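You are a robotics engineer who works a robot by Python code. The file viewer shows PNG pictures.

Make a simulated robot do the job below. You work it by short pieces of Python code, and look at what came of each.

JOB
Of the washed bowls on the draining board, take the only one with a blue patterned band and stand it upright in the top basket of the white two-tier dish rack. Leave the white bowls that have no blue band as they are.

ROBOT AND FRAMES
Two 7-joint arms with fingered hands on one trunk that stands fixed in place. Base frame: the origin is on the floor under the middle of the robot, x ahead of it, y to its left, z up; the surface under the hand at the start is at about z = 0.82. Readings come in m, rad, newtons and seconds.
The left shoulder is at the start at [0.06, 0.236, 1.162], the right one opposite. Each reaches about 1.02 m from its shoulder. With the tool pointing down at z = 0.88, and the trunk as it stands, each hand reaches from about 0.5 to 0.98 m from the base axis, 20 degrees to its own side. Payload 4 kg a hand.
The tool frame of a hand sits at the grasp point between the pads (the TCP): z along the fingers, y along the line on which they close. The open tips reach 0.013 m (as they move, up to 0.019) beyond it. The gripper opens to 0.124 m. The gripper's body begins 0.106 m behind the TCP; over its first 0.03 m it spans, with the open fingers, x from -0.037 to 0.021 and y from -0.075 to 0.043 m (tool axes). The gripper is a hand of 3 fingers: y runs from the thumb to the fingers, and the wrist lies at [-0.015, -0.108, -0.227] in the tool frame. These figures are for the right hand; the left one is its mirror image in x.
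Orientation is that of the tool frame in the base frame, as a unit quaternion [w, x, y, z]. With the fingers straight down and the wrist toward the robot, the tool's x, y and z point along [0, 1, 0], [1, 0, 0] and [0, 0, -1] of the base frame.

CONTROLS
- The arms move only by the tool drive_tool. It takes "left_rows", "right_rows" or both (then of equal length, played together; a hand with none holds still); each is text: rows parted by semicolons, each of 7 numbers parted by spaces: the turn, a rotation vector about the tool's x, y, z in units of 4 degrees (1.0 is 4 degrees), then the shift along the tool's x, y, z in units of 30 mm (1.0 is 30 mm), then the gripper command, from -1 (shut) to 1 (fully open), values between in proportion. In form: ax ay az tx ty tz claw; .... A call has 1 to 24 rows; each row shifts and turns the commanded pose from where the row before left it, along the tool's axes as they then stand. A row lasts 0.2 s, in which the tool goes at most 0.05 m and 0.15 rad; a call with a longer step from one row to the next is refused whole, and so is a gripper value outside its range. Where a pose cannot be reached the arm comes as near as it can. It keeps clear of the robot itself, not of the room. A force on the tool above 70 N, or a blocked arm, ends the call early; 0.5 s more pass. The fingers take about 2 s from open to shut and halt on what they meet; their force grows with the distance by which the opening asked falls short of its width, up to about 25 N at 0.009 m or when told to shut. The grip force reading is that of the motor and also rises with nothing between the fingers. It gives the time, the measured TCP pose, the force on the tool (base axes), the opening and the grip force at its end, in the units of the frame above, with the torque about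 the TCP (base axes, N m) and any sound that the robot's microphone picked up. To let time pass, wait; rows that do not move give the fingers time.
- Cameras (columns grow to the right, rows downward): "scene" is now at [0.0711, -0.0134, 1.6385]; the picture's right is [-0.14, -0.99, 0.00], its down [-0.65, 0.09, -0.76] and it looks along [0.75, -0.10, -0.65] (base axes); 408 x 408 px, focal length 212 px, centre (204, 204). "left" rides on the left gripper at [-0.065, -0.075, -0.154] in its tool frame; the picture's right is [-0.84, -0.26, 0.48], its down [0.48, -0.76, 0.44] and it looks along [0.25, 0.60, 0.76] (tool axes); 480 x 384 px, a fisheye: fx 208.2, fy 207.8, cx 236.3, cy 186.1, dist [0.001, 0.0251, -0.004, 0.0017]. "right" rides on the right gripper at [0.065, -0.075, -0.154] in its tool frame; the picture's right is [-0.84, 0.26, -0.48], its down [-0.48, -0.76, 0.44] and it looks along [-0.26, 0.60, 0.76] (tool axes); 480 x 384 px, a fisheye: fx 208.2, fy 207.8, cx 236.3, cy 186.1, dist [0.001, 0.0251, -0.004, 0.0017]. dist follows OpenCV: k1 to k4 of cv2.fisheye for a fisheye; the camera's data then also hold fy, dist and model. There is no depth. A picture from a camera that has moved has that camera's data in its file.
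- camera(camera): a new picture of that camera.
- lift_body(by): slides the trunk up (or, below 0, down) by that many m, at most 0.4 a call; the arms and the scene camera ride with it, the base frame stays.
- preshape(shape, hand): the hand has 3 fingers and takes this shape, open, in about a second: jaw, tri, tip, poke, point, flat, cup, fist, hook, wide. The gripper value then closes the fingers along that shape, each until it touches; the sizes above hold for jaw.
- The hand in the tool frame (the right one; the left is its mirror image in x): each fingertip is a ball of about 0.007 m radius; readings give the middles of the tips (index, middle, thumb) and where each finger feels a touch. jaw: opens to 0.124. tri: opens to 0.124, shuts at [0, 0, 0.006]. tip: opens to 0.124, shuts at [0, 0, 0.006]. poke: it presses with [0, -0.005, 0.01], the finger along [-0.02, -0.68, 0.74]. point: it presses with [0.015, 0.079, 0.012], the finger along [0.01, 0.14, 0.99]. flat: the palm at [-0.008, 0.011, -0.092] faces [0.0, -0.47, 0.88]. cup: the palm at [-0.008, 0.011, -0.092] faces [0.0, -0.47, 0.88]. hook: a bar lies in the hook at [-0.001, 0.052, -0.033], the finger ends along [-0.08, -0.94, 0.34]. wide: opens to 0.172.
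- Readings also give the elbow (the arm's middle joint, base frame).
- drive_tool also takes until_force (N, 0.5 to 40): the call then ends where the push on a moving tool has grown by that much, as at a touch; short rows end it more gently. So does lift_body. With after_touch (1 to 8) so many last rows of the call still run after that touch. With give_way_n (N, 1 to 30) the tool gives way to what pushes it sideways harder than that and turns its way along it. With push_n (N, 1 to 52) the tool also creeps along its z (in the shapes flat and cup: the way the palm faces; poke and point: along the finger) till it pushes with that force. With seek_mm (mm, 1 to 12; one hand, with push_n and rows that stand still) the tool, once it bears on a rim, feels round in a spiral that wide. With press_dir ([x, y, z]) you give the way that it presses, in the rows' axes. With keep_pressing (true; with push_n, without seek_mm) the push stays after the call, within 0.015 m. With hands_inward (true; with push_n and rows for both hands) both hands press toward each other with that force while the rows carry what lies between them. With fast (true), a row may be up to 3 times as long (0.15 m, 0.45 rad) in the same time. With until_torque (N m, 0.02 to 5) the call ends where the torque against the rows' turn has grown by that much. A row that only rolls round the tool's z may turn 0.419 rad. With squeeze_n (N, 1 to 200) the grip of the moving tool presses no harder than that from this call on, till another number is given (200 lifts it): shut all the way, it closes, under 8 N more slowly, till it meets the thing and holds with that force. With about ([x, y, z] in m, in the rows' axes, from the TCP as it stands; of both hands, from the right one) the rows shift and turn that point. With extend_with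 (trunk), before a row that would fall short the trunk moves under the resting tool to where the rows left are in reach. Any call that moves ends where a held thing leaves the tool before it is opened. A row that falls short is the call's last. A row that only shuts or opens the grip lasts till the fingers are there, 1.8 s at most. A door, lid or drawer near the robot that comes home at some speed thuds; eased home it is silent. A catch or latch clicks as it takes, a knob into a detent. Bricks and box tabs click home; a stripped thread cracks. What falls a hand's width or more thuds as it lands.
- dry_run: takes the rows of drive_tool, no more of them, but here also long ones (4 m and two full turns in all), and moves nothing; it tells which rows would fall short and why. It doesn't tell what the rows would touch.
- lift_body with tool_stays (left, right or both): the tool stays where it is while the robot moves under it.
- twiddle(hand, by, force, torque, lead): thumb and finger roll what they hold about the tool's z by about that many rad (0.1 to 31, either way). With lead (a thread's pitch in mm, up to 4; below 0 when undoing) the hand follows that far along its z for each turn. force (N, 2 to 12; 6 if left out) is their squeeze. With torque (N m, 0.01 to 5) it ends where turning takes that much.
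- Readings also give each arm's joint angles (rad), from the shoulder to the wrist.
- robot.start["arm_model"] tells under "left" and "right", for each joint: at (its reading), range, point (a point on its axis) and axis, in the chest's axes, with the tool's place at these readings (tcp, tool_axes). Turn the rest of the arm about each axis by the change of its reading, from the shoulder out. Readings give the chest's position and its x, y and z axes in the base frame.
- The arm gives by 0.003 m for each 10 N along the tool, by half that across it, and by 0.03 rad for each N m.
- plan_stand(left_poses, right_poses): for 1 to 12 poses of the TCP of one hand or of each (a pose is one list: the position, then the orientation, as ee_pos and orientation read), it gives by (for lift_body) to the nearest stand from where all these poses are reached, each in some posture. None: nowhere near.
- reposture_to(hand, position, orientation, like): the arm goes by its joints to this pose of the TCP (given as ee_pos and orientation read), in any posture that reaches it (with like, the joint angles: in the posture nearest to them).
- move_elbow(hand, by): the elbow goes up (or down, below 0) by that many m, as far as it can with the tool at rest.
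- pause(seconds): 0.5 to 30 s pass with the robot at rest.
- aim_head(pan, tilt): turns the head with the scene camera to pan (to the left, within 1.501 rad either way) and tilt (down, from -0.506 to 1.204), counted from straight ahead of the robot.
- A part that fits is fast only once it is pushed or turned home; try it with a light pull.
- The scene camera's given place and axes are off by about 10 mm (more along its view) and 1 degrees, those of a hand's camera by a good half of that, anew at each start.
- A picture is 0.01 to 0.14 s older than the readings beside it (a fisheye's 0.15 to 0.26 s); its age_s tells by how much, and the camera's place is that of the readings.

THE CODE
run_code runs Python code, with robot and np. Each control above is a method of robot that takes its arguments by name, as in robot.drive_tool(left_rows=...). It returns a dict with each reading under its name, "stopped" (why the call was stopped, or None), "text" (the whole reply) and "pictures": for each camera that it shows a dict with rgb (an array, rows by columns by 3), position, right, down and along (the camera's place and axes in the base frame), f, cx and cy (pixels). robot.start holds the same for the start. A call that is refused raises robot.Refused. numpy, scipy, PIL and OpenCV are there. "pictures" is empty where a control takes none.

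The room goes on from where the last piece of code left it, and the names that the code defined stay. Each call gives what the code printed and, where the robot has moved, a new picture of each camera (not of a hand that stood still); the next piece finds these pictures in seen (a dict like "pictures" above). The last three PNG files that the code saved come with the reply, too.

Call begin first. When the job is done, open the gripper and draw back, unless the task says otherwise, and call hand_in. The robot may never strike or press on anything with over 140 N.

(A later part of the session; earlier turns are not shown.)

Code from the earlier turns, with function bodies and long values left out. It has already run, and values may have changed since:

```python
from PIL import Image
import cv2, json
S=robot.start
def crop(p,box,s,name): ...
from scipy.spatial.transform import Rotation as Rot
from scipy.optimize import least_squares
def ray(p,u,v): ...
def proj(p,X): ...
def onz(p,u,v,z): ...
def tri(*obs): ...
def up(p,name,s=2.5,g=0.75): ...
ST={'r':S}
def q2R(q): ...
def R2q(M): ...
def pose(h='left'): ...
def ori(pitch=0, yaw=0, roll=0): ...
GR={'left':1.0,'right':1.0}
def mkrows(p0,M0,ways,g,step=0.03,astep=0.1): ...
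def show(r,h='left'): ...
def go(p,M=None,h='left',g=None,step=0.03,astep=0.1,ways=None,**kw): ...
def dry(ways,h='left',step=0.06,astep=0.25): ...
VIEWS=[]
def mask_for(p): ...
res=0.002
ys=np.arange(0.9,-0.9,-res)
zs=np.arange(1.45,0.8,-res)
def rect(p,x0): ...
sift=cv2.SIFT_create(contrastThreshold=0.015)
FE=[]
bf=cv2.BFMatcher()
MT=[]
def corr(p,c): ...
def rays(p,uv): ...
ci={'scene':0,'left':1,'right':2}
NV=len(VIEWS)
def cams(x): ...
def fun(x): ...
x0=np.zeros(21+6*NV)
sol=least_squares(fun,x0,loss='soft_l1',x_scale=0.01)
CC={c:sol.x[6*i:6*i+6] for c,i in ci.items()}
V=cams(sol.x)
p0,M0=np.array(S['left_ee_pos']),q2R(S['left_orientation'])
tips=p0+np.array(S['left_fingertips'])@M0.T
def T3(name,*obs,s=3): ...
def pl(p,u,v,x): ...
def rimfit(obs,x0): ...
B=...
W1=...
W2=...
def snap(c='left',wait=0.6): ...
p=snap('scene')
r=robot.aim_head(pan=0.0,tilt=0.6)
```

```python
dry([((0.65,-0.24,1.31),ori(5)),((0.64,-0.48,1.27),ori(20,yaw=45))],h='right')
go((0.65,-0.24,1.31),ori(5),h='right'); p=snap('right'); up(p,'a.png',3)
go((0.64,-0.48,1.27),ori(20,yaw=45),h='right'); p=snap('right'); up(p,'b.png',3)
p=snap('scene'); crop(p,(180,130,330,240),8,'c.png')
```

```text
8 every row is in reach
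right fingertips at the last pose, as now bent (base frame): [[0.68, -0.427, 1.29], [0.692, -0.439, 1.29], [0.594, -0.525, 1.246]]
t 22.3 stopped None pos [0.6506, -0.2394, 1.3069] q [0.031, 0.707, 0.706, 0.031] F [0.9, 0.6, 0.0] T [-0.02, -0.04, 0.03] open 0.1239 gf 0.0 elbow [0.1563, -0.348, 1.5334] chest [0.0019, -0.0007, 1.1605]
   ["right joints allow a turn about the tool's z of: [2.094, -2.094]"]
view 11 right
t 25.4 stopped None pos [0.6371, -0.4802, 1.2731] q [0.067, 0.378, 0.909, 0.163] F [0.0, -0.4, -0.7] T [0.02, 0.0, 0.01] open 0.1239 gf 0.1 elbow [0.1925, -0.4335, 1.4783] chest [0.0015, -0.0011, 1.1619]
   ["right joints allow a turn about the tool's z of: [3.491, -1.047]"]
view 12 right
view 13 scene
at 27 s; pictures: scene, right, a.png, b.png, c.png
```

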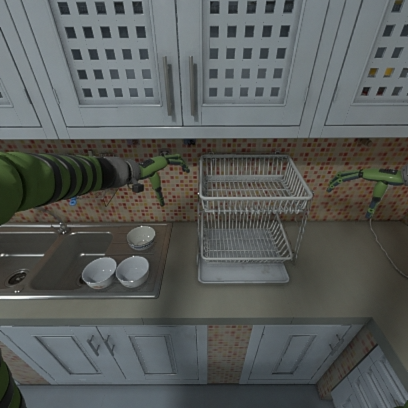

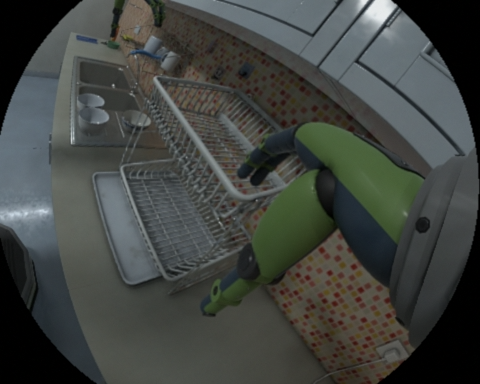

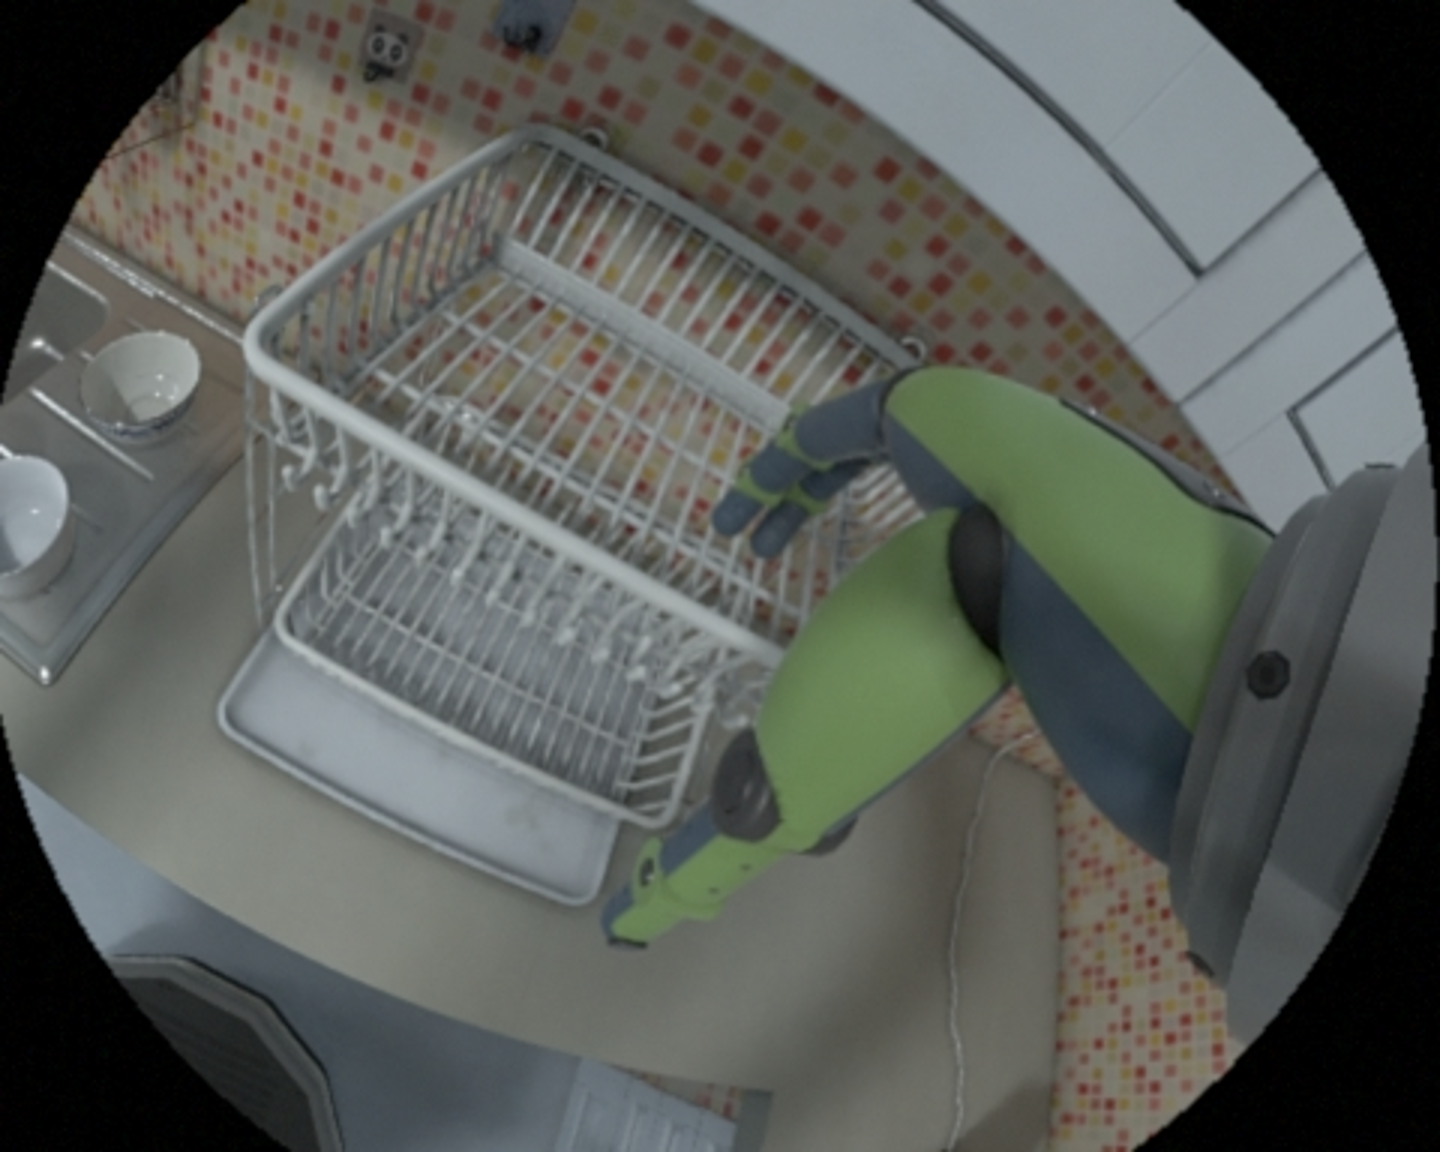

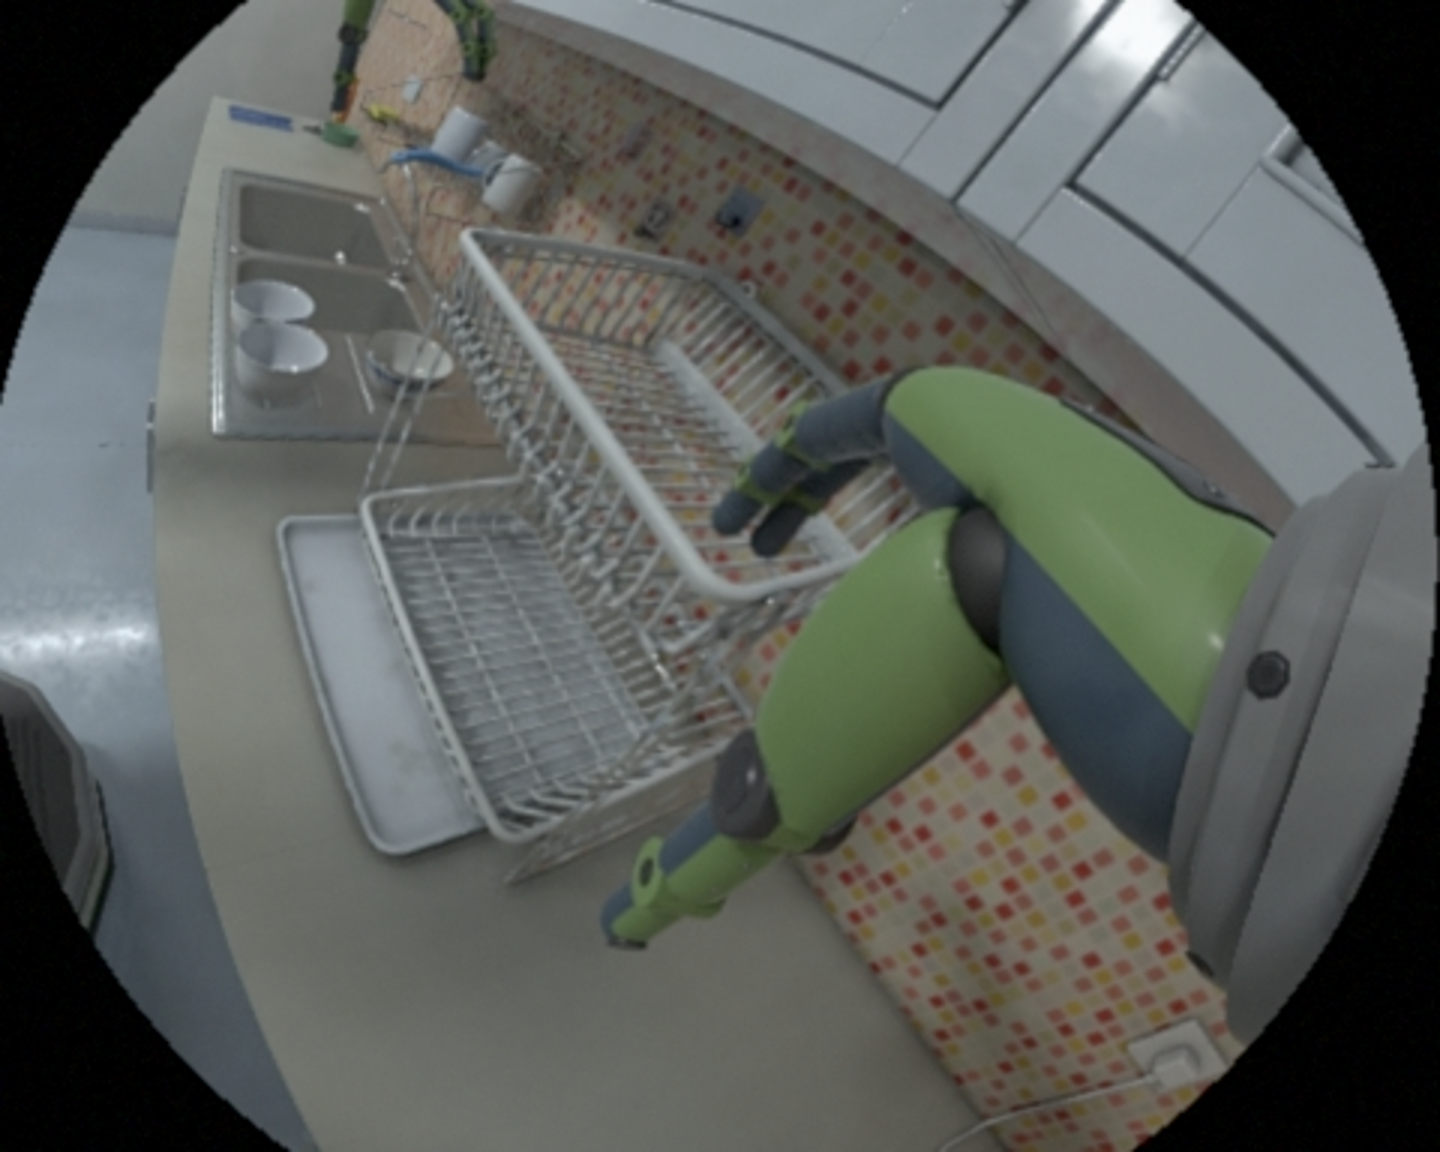

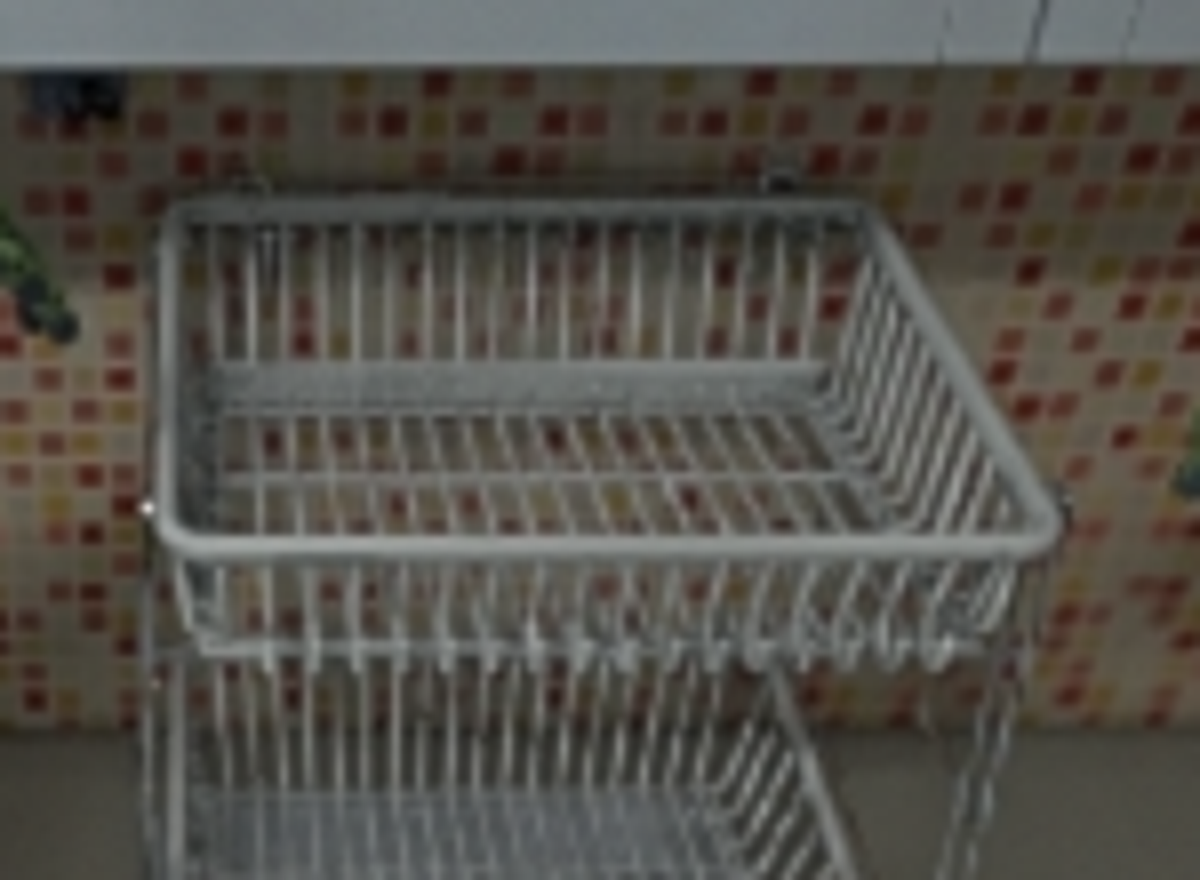

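```python
def white(p):
    a=p['rgb'].astype(np.float32); b=cv2.resize(a[...,2],None,fx=1,fy=1)
    return b-cv2.GaussianBlur(b,(0,0),3)
xs=np.arange(1.06,0.72,-0.001); yy=np.arange(0.03,-0.45,-0.001)
Y,X=np.meshgrid(yy,xs)
def warp(i,z0,sl,img=None):
    p=V[i]; P=np.c_[X.ravel(),Y.ravel(),(z0+sl*(X-0.9)).ravel()]
    uv=proj(p,P).reshape(X.shape+(2,)).astype(np.float32)
    return cv2.remap(white(p) if img is None else img,uv[...,0],uv[...,1],cv2.INTER_CUBIC)
ids=[1,2,9,11,12,13]
zz=np.arange(1.10,1.21,0.002)
for xa in (0.86,0.90,0.94,0.98):
    m=(np.abs(X-xa)<0.02)&(Y<-0.05)&(Y>-0.27); scs=[]
    for z in zz:
        W=np.array([warp(i,z,0)[m] for i in ids]); C=np.corrcoef(W); scs.append((C.sum()-len(ids))/(len(ids)**2-len(ids)))
    print(xa,zz[np.argmax(scs)],np.max(scs),np.round(scs[::3],2))
ims=[warp(i,1.16,0.1,V[i]['rgb']) for i in ids]
Image.fromarray(np.vstack([np.hstack(ims[:3]),np.hstack(ims[3:])])).point(lambda v:min(255,v*1.5)).save('a.png')
```

```text
0.86 1.1520000000000001 0.36189421937415484 [ 0.   -0.01  0.02  0.05  0.08  0.14  0.04  0.08  0.25  0.24 -0.02  0.04
 -0.05  0.02  0.02 -0.05 -0.02 -0.07 -0.03]
0.9 1.1520000000000001 0.5627598217541415 [-0.05 -0.08 -0.07 -0.06 -0.   -0.06 -0.08 -0.    0.19  0.43  0.14  0.07
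  0.02  0.    0.02 -0.02 -0.03 -0.07  0.03]
0.94 1.1520000000000001 0.583440761188898 [-0.08 -0.07 -0.05 -0.09  0.04  0.08  0.14  0.24  0.38  0.48  0.   -0.02
 -0.   -0.01 -0.03 -0.05 -0.02  0.11 -0.03]
0.98 1.1520000000000001 0.5583958261734842 [-0.02 -0.01 -0.02 -0.05  0.02 -0.02 -0.06 -0.    0.26  0.39  0.06  0.03
 -0.    0.11  0.22  0.21  0.03  0.15  0.04]
at 27 s; pictures: a.png
```

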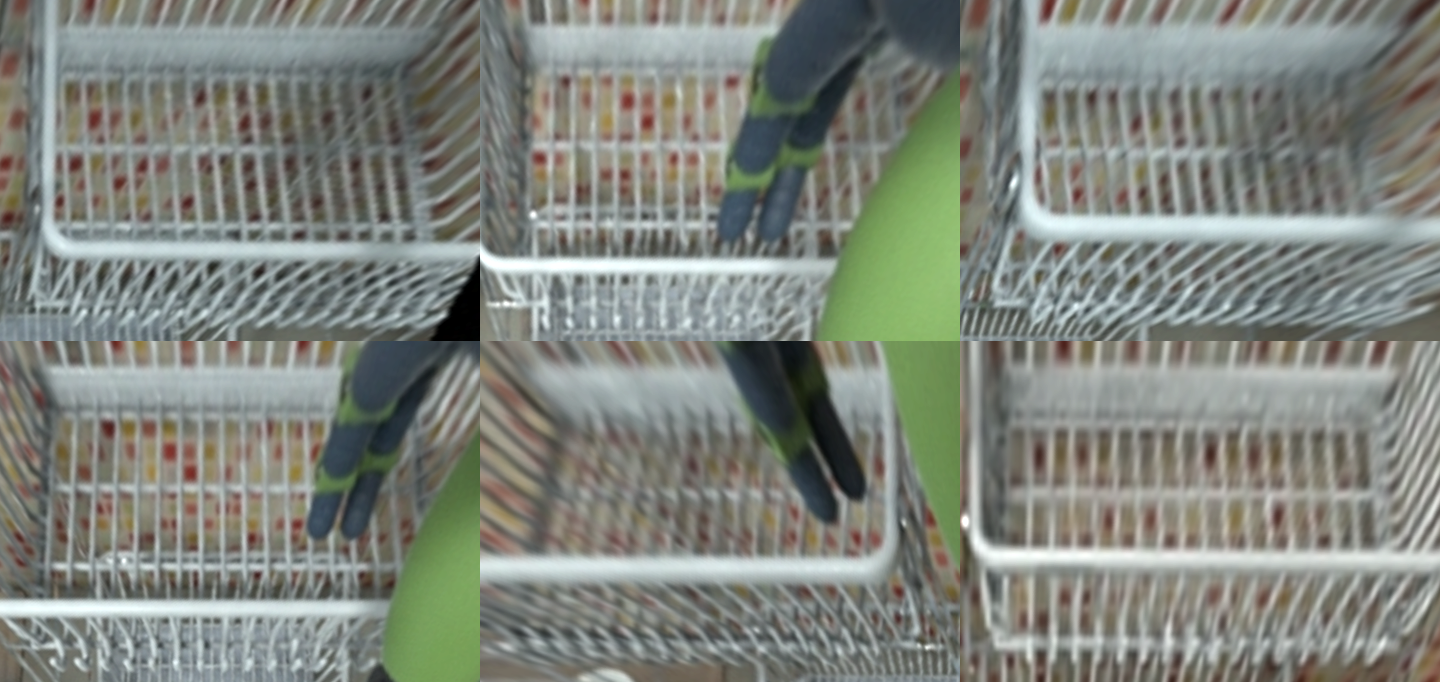

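```python
go((0.58,0.24,1.18),ori(35,yaw=-20))
def grip(g,h='left',n=1,**kw):
    GR[h]=g; r=robot.drive_tool(**{h+'_rows':'; '.join(['0 0 0 0 0 0 %.3f'%g]*n)},**kw); ST['r']=r; show(r,h); print(r[h+'_fingertips']); return r
def profile(p):
    p0,M0=pose(); yt=np.arange(-0.12,0.12,0.0005); zt=np.arange(-0.14,0.03,0.0005); Yt,Zt=np.meshgrid(yt,zt)
    P=p0+np.c_[np.full(Yt.size,-0.002),Yt.ravel(),Zt.ravel()]@M0.T
    uv=proj(p,P).reshape(Yt.shape+(2,)).astype(np.float32)
    im=cv2.remap((255*(p['rgb']/255.)**0.7).astype(np.uint8),uv[...,0],uv[...,1],cv2.INTER_CUBIC)
    for k in range(0,480,40): im[:,k]=(255,255,0) if k==240 else im[:,k]//2+60
    for k in range(0,340,40): im[k,:]=(255,255,0) if k==280 else im[k,:]//2+60
    return im
ims=[]
ims.append(profile(snap()))
grip(-0.9); ims.append(profile(snap()))
r=robot.preshape(shape='wide',hand='left'); ST['r']=r; GR['left']=1; show(r); print(r['left_fingertips']); ims.append(profile(snap()))
grip(0.6); ims.append(profile(snap()))
Image.fromarray(np.vstack([np.hstack(ims[:2]),np.hstack(ims[2:])])).resize((1440,1020)).save('a.png')
# bowl outline in vertical planes through its axis
ims=[]
for i in (6,7,12):
    p=V[i]; c=np.array([B[0],B[1],0]); d=c-p['position']; d[2]=0; d/=np.linalg.norm(d); e=np.array([d[1],-d[0],0])
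    s=np.arange(-0.1,0.1,0.0005); z=np.arange(0.94,0.78,-0.0005); Ss,Z=np.meshgrid(s,z)
    uv=proj(p,c+Ss.ravel()[:,None]*e+Z.ravel()[:,None]*[0,0,1]).reshape(Z.shape+(2,)).astype(np.float32)
    ims.append(cv2.remap((255*(p['rgb']/255.)**0.7).astype(np.uint8),uv[...,0],uv[...,1],cv2.INTER_CUBIC))
Image.fromarray(np.hstack(ims)).save('b.png')
```

```text
t 28.7 stopped None pos [0.5787, 0.2406, 1.1799] q [0.249, 0.78, 0.547, 0.172] F [-0.5, 0.2, 0.1] T [0.0, 0.02, 0.01] open 0.1236 gf 0.2 elbow [0.1016, 0.3026, 1.5517] chest [0.0019, -0.0022, 1.1628]
   ["left joints allow a turn about the tool's z of: [1.571, -4.538]"]
view 14 left
t 32.4 stopped None pos [0.5787, 0.2407, 1.1798] q [0.248, 0.78, 0.548, 0.172] F [0.6, -0.1, 0.3] T [0.03, 0.02, 0.03] open 0.0064 gf 0.0 elbow [0.1016, 0.3026, 1.5517] chest [0.0019, -0.0021, 1.1628]
   ['left_mean force: [0.08, -0.08, 0.11]', "left joints allow a turn about the tool's z of: [1.571, -4.538]"]
[[-0.0073, 0.0103, 0.0032], [0.0084, 0.0101, 0.004], [-0.0003, -0.0094, 0.0066]]
view 15 left
t 33.9 stopped None pos [0.5787, 0.2407, 1.1798] q [0.249, 0.78, 0.547, 0.172] F [-0.3, -0.8, 0.6] T [0.04, 0.03, 0.03] open 0.1694 gf 0.1 elbow [0.1016, 0.3026, 1.5517] chest [0.0019, -0.0021, 1.1628]
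[[-0.0077, 0.0881, -0.0097], [0.0087, 0.0908, -0.0102], [-0.0013, -0.0859, -0.0112]]
view 16 left
t 36.4 stopped None pos [0.5787, 0.2407, 1.1798] q [0.248, 0.781, 0.547, 0.172] F [0.0, 0.5, 0.2] T [0.0, -0.01, -0.01] open 0.1364 gf 0.0 elbow [0.1016, 0.3026, 1.5517] chest [0.0019, -0.0021, 1.1628]
   ['left_mean force: [0.37, 0.08, -0.05]', "left joints allow a turn about the tool's z of: [1.571, -4.538]"]
[[-0.0079, 0.0744, 0.0012], [0.0097, 0.076, 0.0012], [0.0006, -0.0752, -0.002]]
view 17 left
at 37 s; pictures: scene, left, a.png, b.png
```

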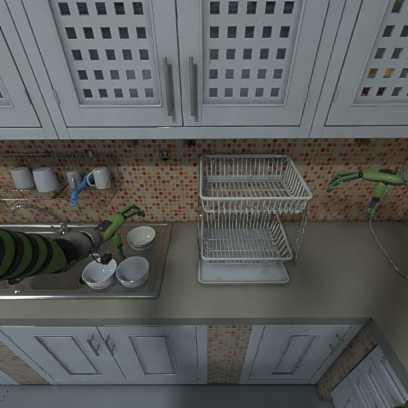

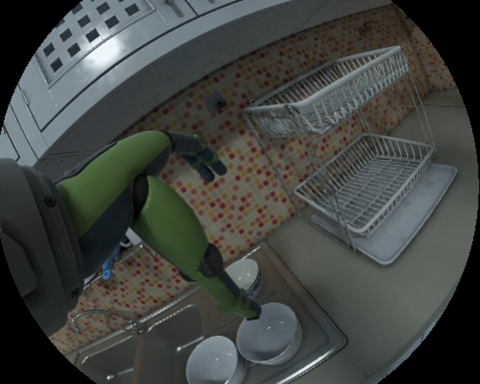

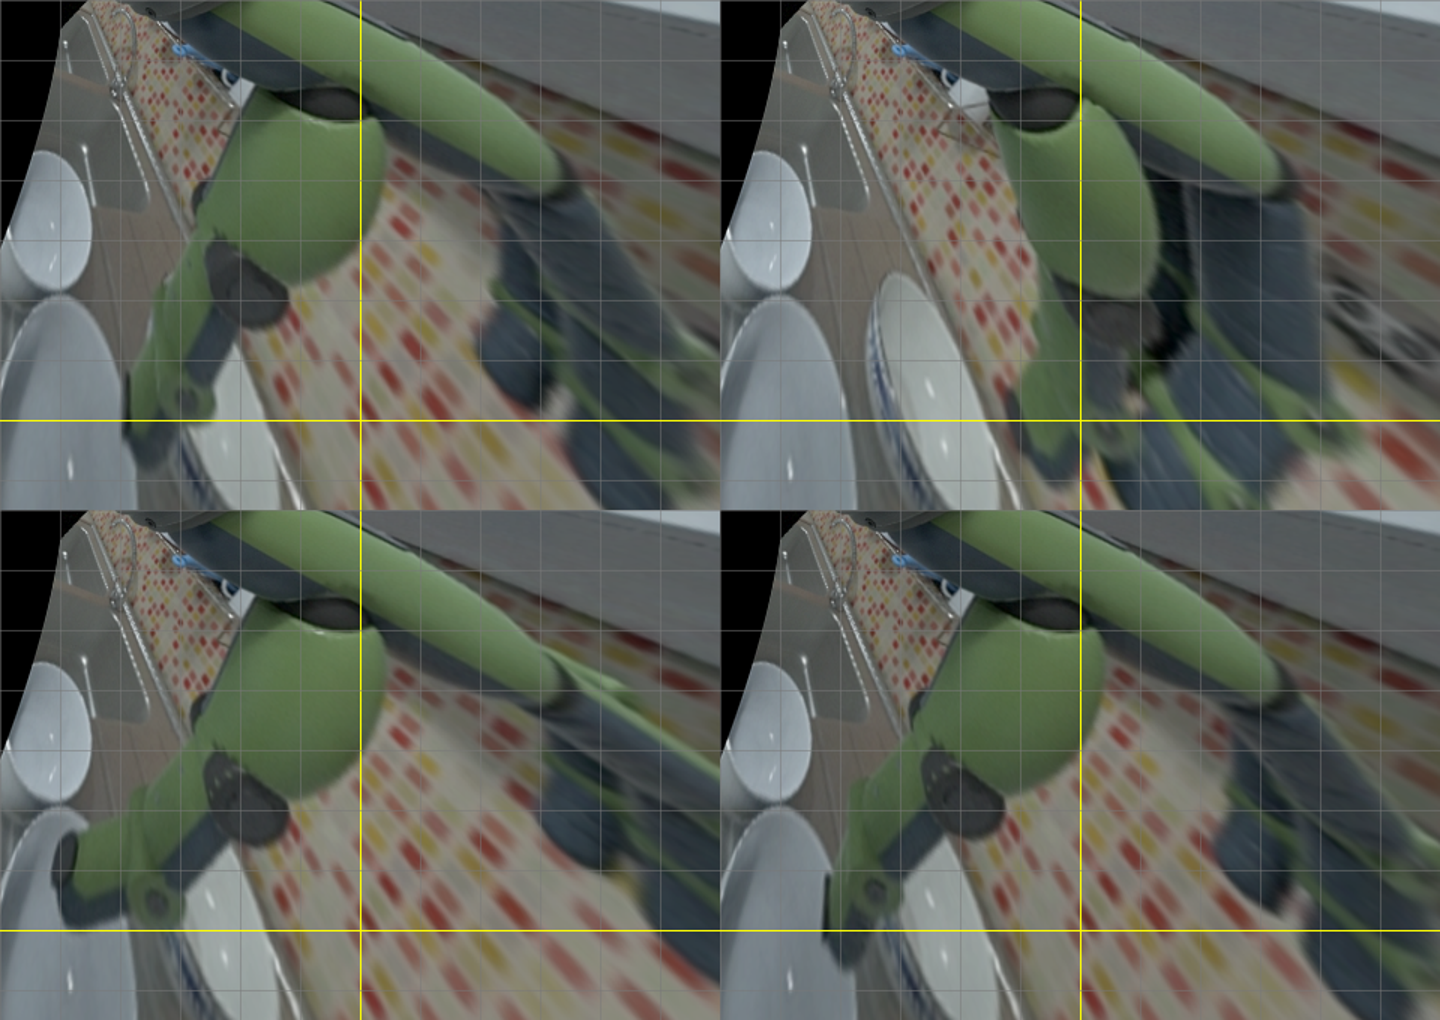

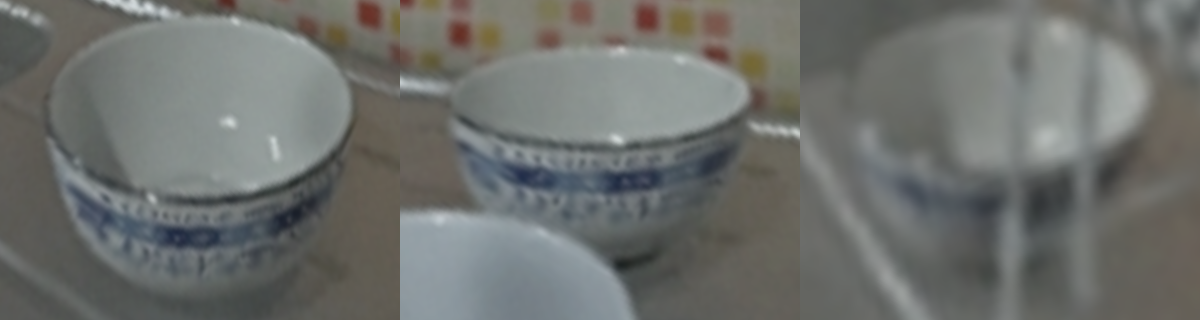

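```python
dry([((0.57,-0.2,1.22),ori(30,yaw=-10))])
go((0.57,-0.2,1.22),ori(30,yaw=-10))
def profile(p,W=(-0.16,0.12),Z=(-0.24,0.04)):
    p0,M0=pose(); yt=np.arange(W[0],W[1]-1e-6,0.0005); zt=np.arange(Z[0],Z[1]-1e-6,0.0005); Yt,Zt=np.meshgrid(yt,zt)
    P=p0+np.c_[np.full(Yt.size,-0.002),Yt.ravel(),Zt.ravel()]@M0.T
    uv=proj(p,P).reshape(Yt.shape+(2,)).astype(np.float32)
    im=cv2.remap((255*(p['rgb']/255.)**0.7).astype(np.uint8),uv[...,0],uv[...,1],cv2.INTER_CUBIC)
    for k in range(0,len(yt),40): im[:,k]=(255,255,0) if abs(yt[k])<1e-4 else im[:,k]//2+60
    for k in range(0,len(zt),40): im[k,:]=(255,255,0) if abs(zt[k])<1e-4 else im[k,:]//2+60
    return im
ims=[profile(snap('right'))]
r=robot.preshape(shape='jaw',hand='left'); ST['r']=r; GR['left']=1
grip(-0.3); ims.append(profile(snap('right')))
grip(-0.93); ims.append(profile(snap('right')))
Image.fromarray(np.hstack(ims)).save('a.png'); up(V[-1],'b.png',3)
```

```text
8 left hand would fall short: row 6 (row 6: the arm would meet the robot's body; short by 0.028 m and 0.017 rad; another posture of the arm reaches the last pose; with extend_with the robot looks for a place from which the rows are in reach)
left fingertips at the last pose, as now bent (base frame): [[0.634, -0.22, 1.256], [0.638, -0.203, 1.257], [0.506, -0.19, 1.184]]
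t 40.4 stopped None pos [0.5738, -0.0646, 1.2064] q [0.212, 0.752, 0.601, 0.169] F [-0.1, -0.8, -0.7] T [-0.01, -0.02, 0.0] open 0.1363 gf 0.0 elbow [0.0509, 0.0629, 1.5232] chest [0.0016, -0.0025, 1.1609]
   ["left hand out of reach, approached as far as the arm can: row 11 (row 11: the arm would meet the robot's body; short by 0.018 m and 0.0 rad)", "left joints allow a turn about the tool's z of: [0.698, 0.0]"]
view 18 right
t 44.3 stopped None pos [0.5736, -0.065, 1.2063] q [0.212, 0.752, 0.601, 0.169] F [0.1, 0.6, 0.7] T [0.01, 0.02, 0.01] open 0.0428 gf 0.0 elbow [0.0509, 0.0627, 1.5223] chest [0.0016, -0.0025, 1.1609]
   ['left_mean force: [-0.01, 0.13, -0.01]', "left joints allow a turn about the tool's z of: [0.698, 0.0]"]
[[-0.0078, 0.0284, 0.0042], [0.0093, 0.0281, 0.0052], [-0.0002, -0.0297, 0.0065]]
view 19 right
t 46.8 stopped None pos [0.5736, -0.065, 1.2063] q [0.212, 0.752, 0.601, 0.169] F [0.3, 0.1, 0.5] T [-0.05, -0.03, -0.01] open 0.0038 gf 0.1 elbow [0.0509, 0.0627, 1.5223] chest [0.0016, -0.0025, 1.1609]
   ['left_mean force: [-0.05, 0.15, -0.15]', "left joints allow a turn about the tool's z of: [0.698, 0.0]"]
[[-0.008, 0.0089, 0.0058], [0.0094, 0.0095, 0.0044], [0.0001, -0.0098, 0.0073]]
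view 20 right
at 47 s; pictures: scene, left, a.png, b.png
```

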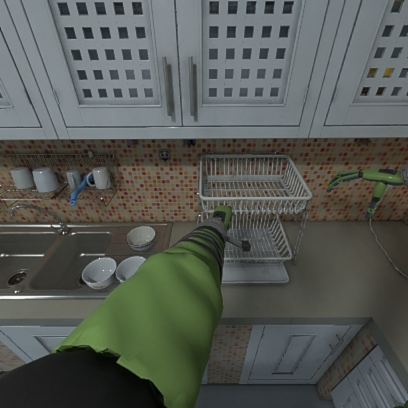

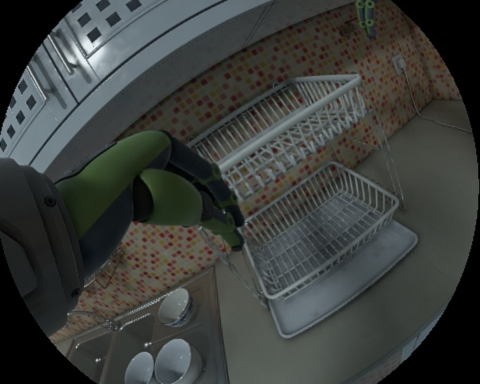

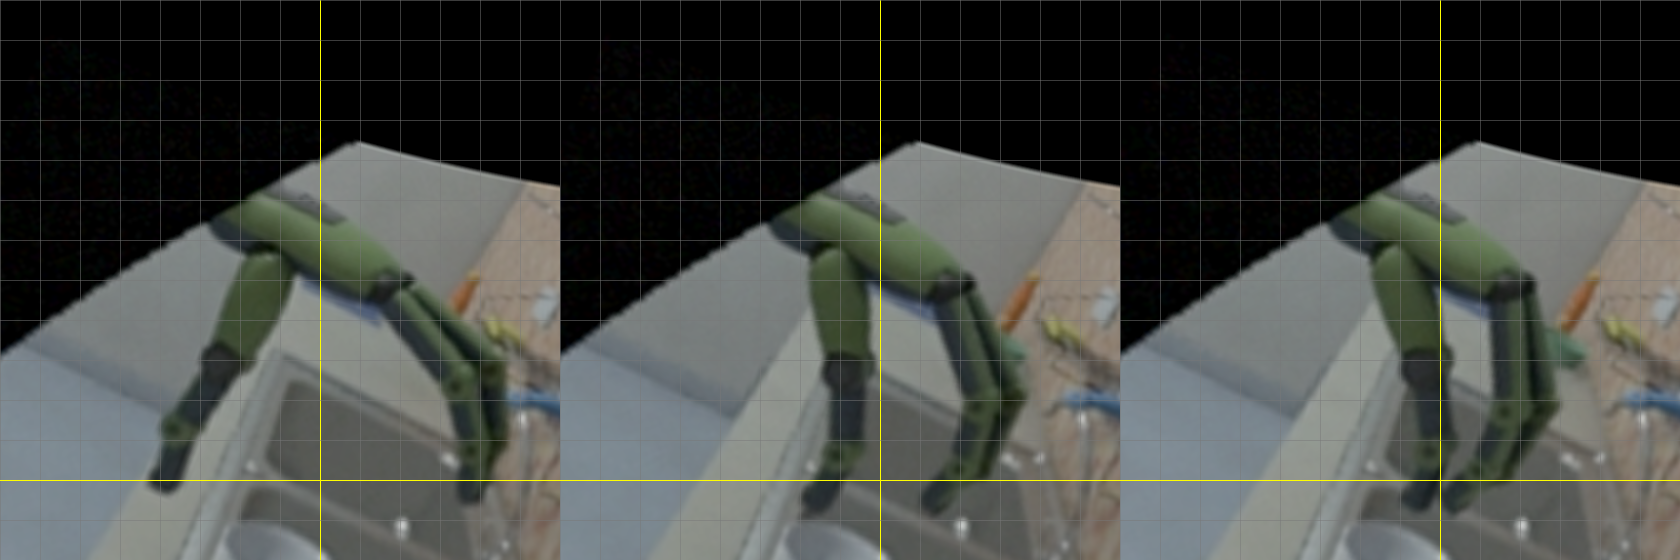

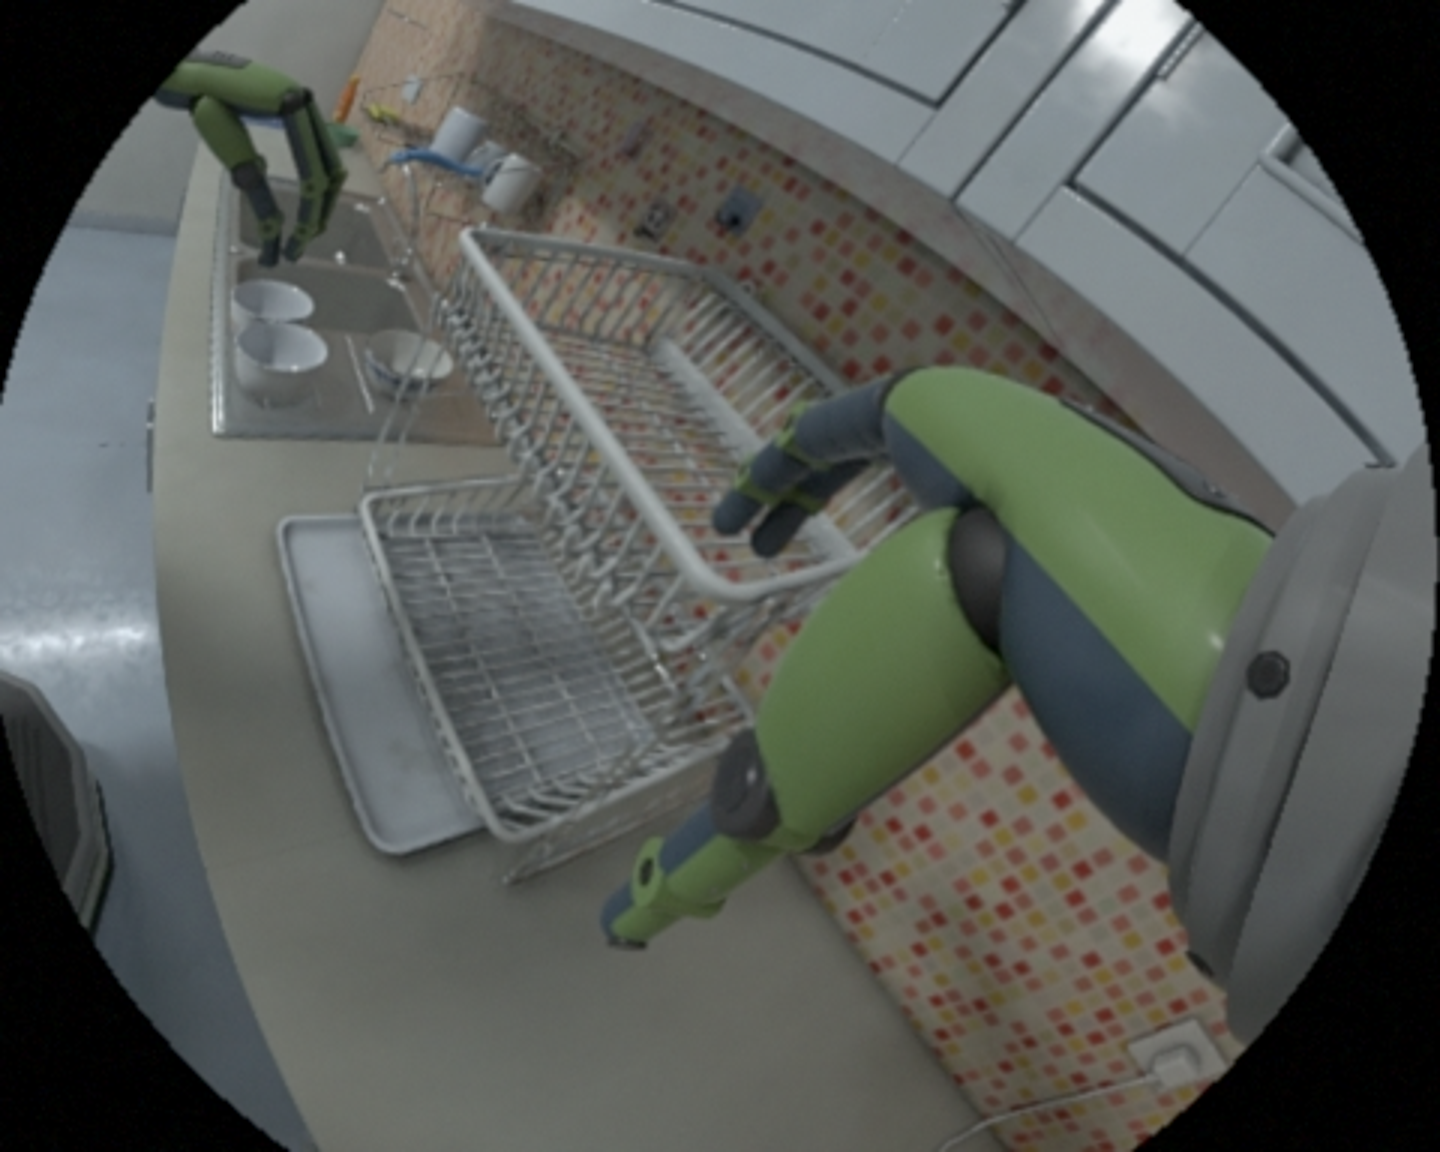

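```python
def dry(ways,h='left',step=0.06,astep=0.25):
    p0,M0=pose(h); rows=mkrows(p0,M0,ways,GR[h],step,astep)
    r=robot.dry_run(**{h+'_rows':'; '.join(rows)}); print(len(rows),r['text'].split('\n')[0]); return 'every row is in reach' in r['text']
w=[((0.62,0.15,1.18),ori(35,yaw=-20)),((0.70,0.35,1.06),ori(35,yaw=-10))]
if dry(w): go(None,ways=w,g=-0.2)
Mg=ori(35,yaw=-8)
dry([((0.78,0.35,0.94),Mg),((0.822,0.346,0.874),Mg),((0.822,0.346,0.98),Mg),((0.62,0.25,1.1),ori(35,yaw=-15)),((0.60,0.15,1.30),ori(42,yaw=-25)),((0.66,-0.05,1.30),ori(42,yaw=-25)),((0.77,-0.1,1.30),ori(42,yaw=-25)),((0.87,-0.12,1.204),ori(35,yaw=-25))],step=0.1)
print(ST['r']['left_joint angles'])
```

```text
9 every row is in reach
t 51.6 stopped None pos [0.6997, 0.3475, 1.0592] q [0.229, 0.731, 0.612, 0.194] F [-0.2, 0.3, 0.4] T [0.0, -0.02, -0.01] open 0.0475 gf 0.1 elbow [0.3017, 0.2629, 1.4791] chest [0.0012, -0.0015, 1.1624]
   ["left joints allow a turn about the tool's z of: [5.411, -4.363]"]
18 every row is in reach
[-0.459, 0.634, -0.995, 2.08, -0.75, -0.946, 0.531]
at 52 s; pictures: scene, left
```

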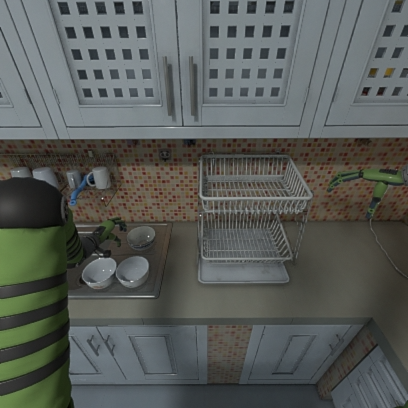

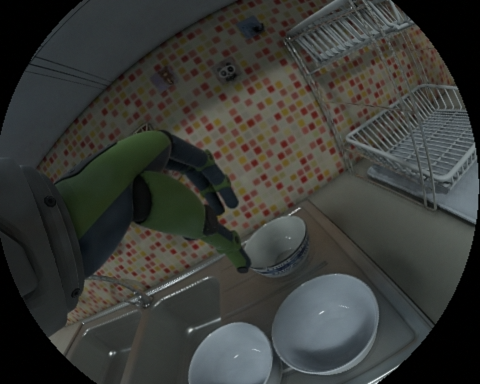

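```python
yawg=-8; Mg=ori(35,yaw=yawg); dirg=np.array([np.cos(np.radians(yawg)),np.sin(np.radians(yawg)),0])
pinch=np.array([B[0],B[1],B[2]-0.028])-0.064*dirg
G=pinch-0.006*Mg[:,2]; print(G)
go(G-0.07*Mg[:,2]+[0,0,0.03],Mg,g=-0.25,step=0.02)
go(G-0.055*Mg[:,2],Mg,step=0.01,until_force=4)
def circ(x,n=60):
    a=np.linspace(0,2*np.pi,n); return np.c_[x[0]+x[3]*np.cos(a),x[1]+x[3]*np.sin(a),np.full_like(a,x[2])]
def overlay(p,pts,name,s=3,box=None):
    a=(255*(p['rgb']/255.)**0.7).astype(np.uint8); a=cv2.resize(a,None,fx=s,fy=s,interpolation=cv2.INTER_CUBIC)
    for P,col in pts:
        for u,v in (proj(p,P)+.5)*s: cv2.circle(a,(int(round(u)),int(round(v))),2,col,-1)
    im=Image.fromarray(a)
    if box: im=im.crop([b*s for b in box])
    im.save(name)
p=snap(); p0,M0=pose()
overlay(p,[(circ(B),(255,0,0)),(circ(W1),(255,255,0)),(circ(W2),(255,255,0)),(p0+np.array(ST['r']['left_fingertips'])@M0.T,(0,255,255))],'a.png')
```

```text
[0.8226 0.346  0.873 ]
t 53.5 stopped None pos [0.7851, 0.3525, 0.9647] q [0.23, 0.72, 0.625, 0.196] F [-0.4, -0.3, 0.6] T [0.03, 0.0, 0.02] open 0.0461 gf 0.1 elbow [0.3924, 0.2462, 1.3786] chest [0.0017, -0.0015, 1.1629]
   ["left joints allow a turn about the tool's z of: [5.411, -4.014]"]
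t 56.0 stopped None pos [0.7905, 0.3494, 0.9159] q [0.226, 0.721, 0.624, 0.199] F [-0.1, 0.5, 0.0] T [0.03, 0.02, -0.01] open 0.0461 gf 0.0 elbow [0.415, 0.2441, 1.3454] chest [0.0029, -0.001, 1.1632]
   ["left joints allow a turn about the tool's z of: [4.712, -1.571]"]
view 21 left
at 57 s; pictures: scene, left, a.png
```

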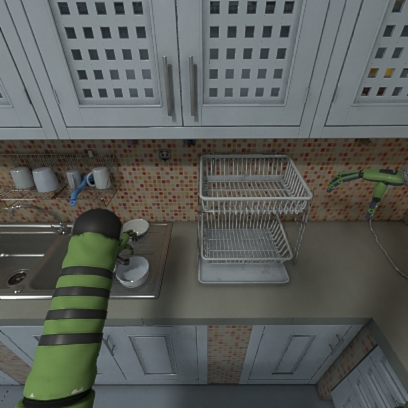

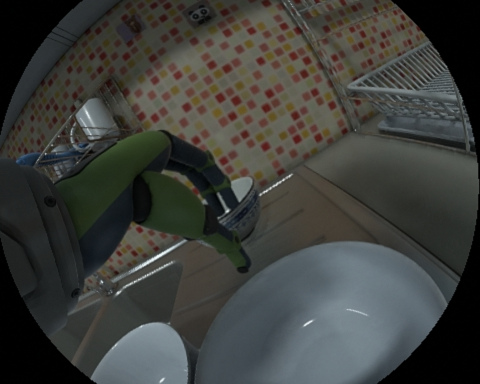

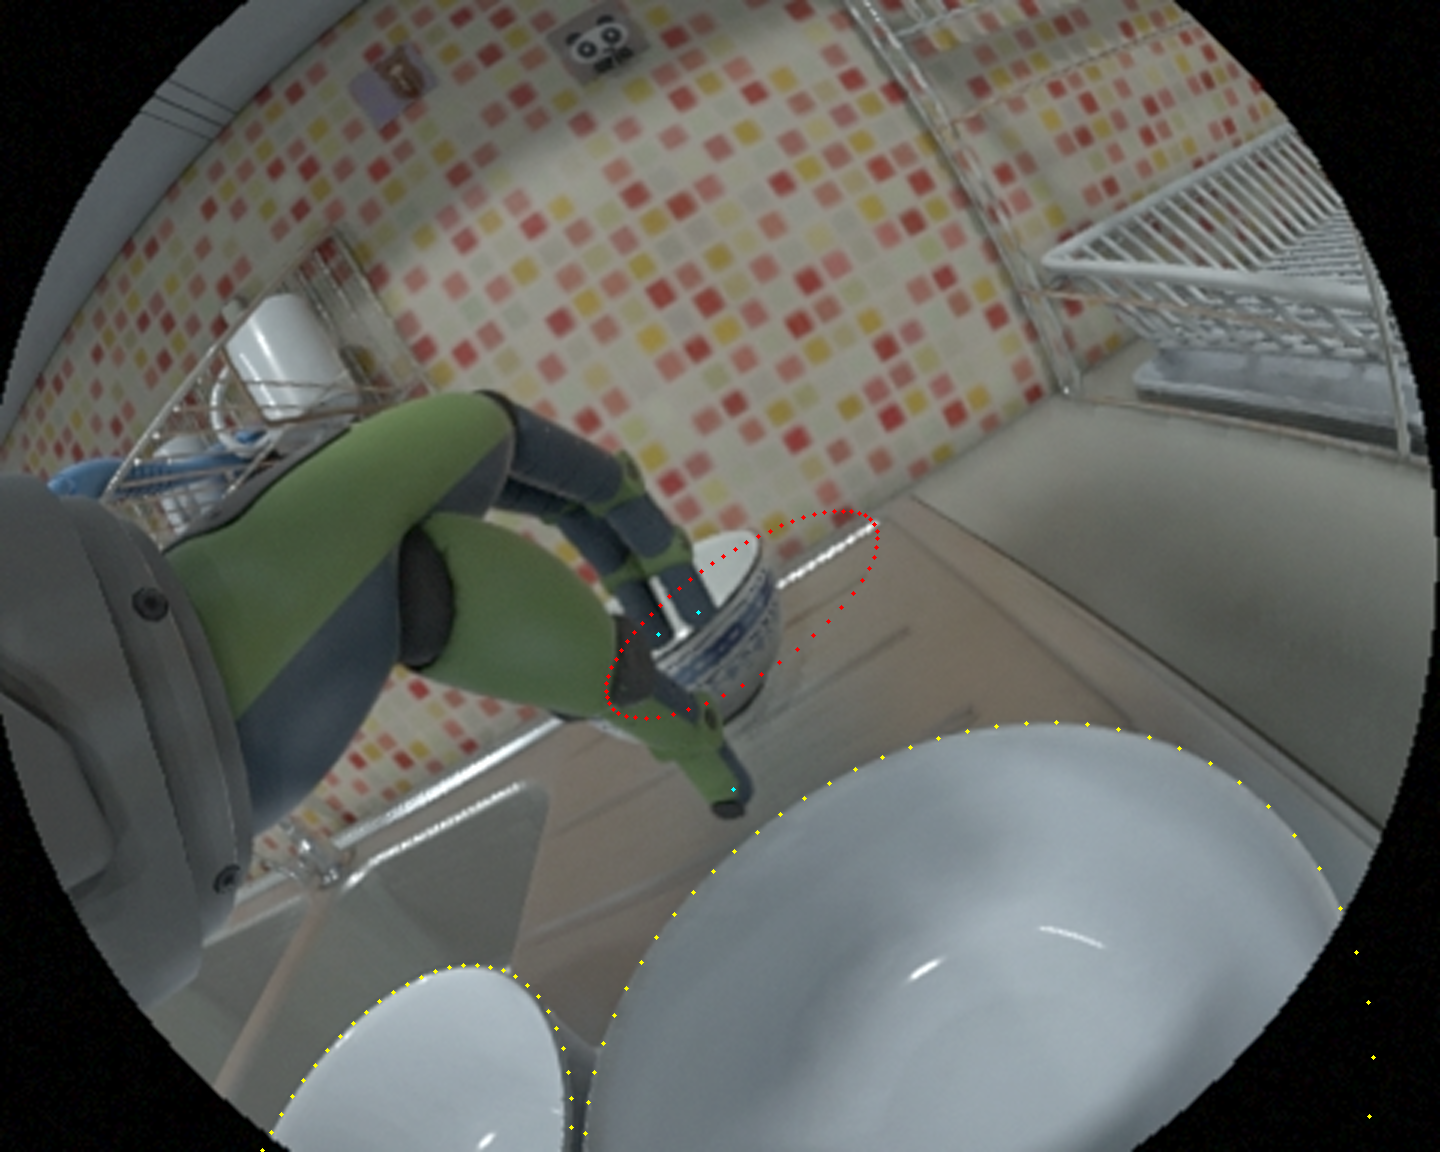

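```python
print(ST['r']['text'])
def zoom(p,box,s,name,g=0.7):
    a=(255*(p['rgb']/255.)**g).astype(np.uint8); im=Image.fromarray(a).crop(box); im=im.resize((int(im.width*s),int(im.height*s)),Image.BICUBIC); im.save(name); return im
zoom(V[21],(180,150,310,280),8,'a.png')
p=snap('scene'); a=zoom(p,(70,195,190,305),6,'b.png'); b=zoom(V[13],(70,195,190,305),6,'b.png'); Image.fromarray(np.hstack([np.array(b),np.array(a)])).save('b.png')
p=snap('right'); a=zoom(p,(50,70,190,170),5,'c.png'); b=zoom(V[20],(50,70,190,170),5,'c.png'); Image.fromarray(np.hstack([np.array(b),np.array(a)])).save('c.png')
```

```text
time: 56.6
left_ee_pos: [0.7906, 0.3494, 0.9157]
left_orientation: [0.226, 0.721, 0.624, 0.199]
left_ft_force: [-0.1, 0.5, -0.5]
left_mean force: [-0.42, -0.03, -0.01]
left_ft_torque: [0.01, 0.03, -0.02]
left_opening: 0.0461
left_gripper_force: 0.0
left_shape: jaw
left_fingertips: [[-0.0074, 0.0297, 0.0052], [0.0093, 0.0296, 0.0052], [-0.0006, -0.0321, 0.0076]]
left_joint angles: [-0.234, 1.056, -0.838, 1.754, -0.511, -1.026, 0.545]
left_elbow: [0.415, 0.2441, 1.3454]
right_ee_pos: [0.6375, -0.4816, 1.2724]
right_orientation: [0.068, 0.378, 0.909, 0.162]
right_ft_force: [-0.2, 0.1, 0.6]
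right_mean force: [-0.41, 0.15, -0.02]
right_ft_torque: [-0.02, 0.01, 0.03]
right_opening: 0.1239
right_gripper_force: 0.0
right_shape: jaw
right_fingertips: [[0.0075, 0.0689, 0.0048], [-0.0095, 0.0685, 0.0054], [0.0004, -0.069, 0.0021]]
right_joint angles: [0.557, 0.298, 0.056, 1.293, 0.7, 1.204, -1.56]
right_elbow: [0.1926, -0.4379, 1.4834]
trunk travel left (down, up): [-0.525, 0.065]
chest position: [0.0028, -0.001, 1.1632]
chest axes: [[1.0, 0.0, -0.0024], [0.0, 1.0, 0.0007], [0.0024, -0.0007, 1.0]]
head pan, tilt: [0.0, 0.6]
view 22 scene
view 23 right
at 58 s; pictures: scene, a.png, b.png, c.png
```

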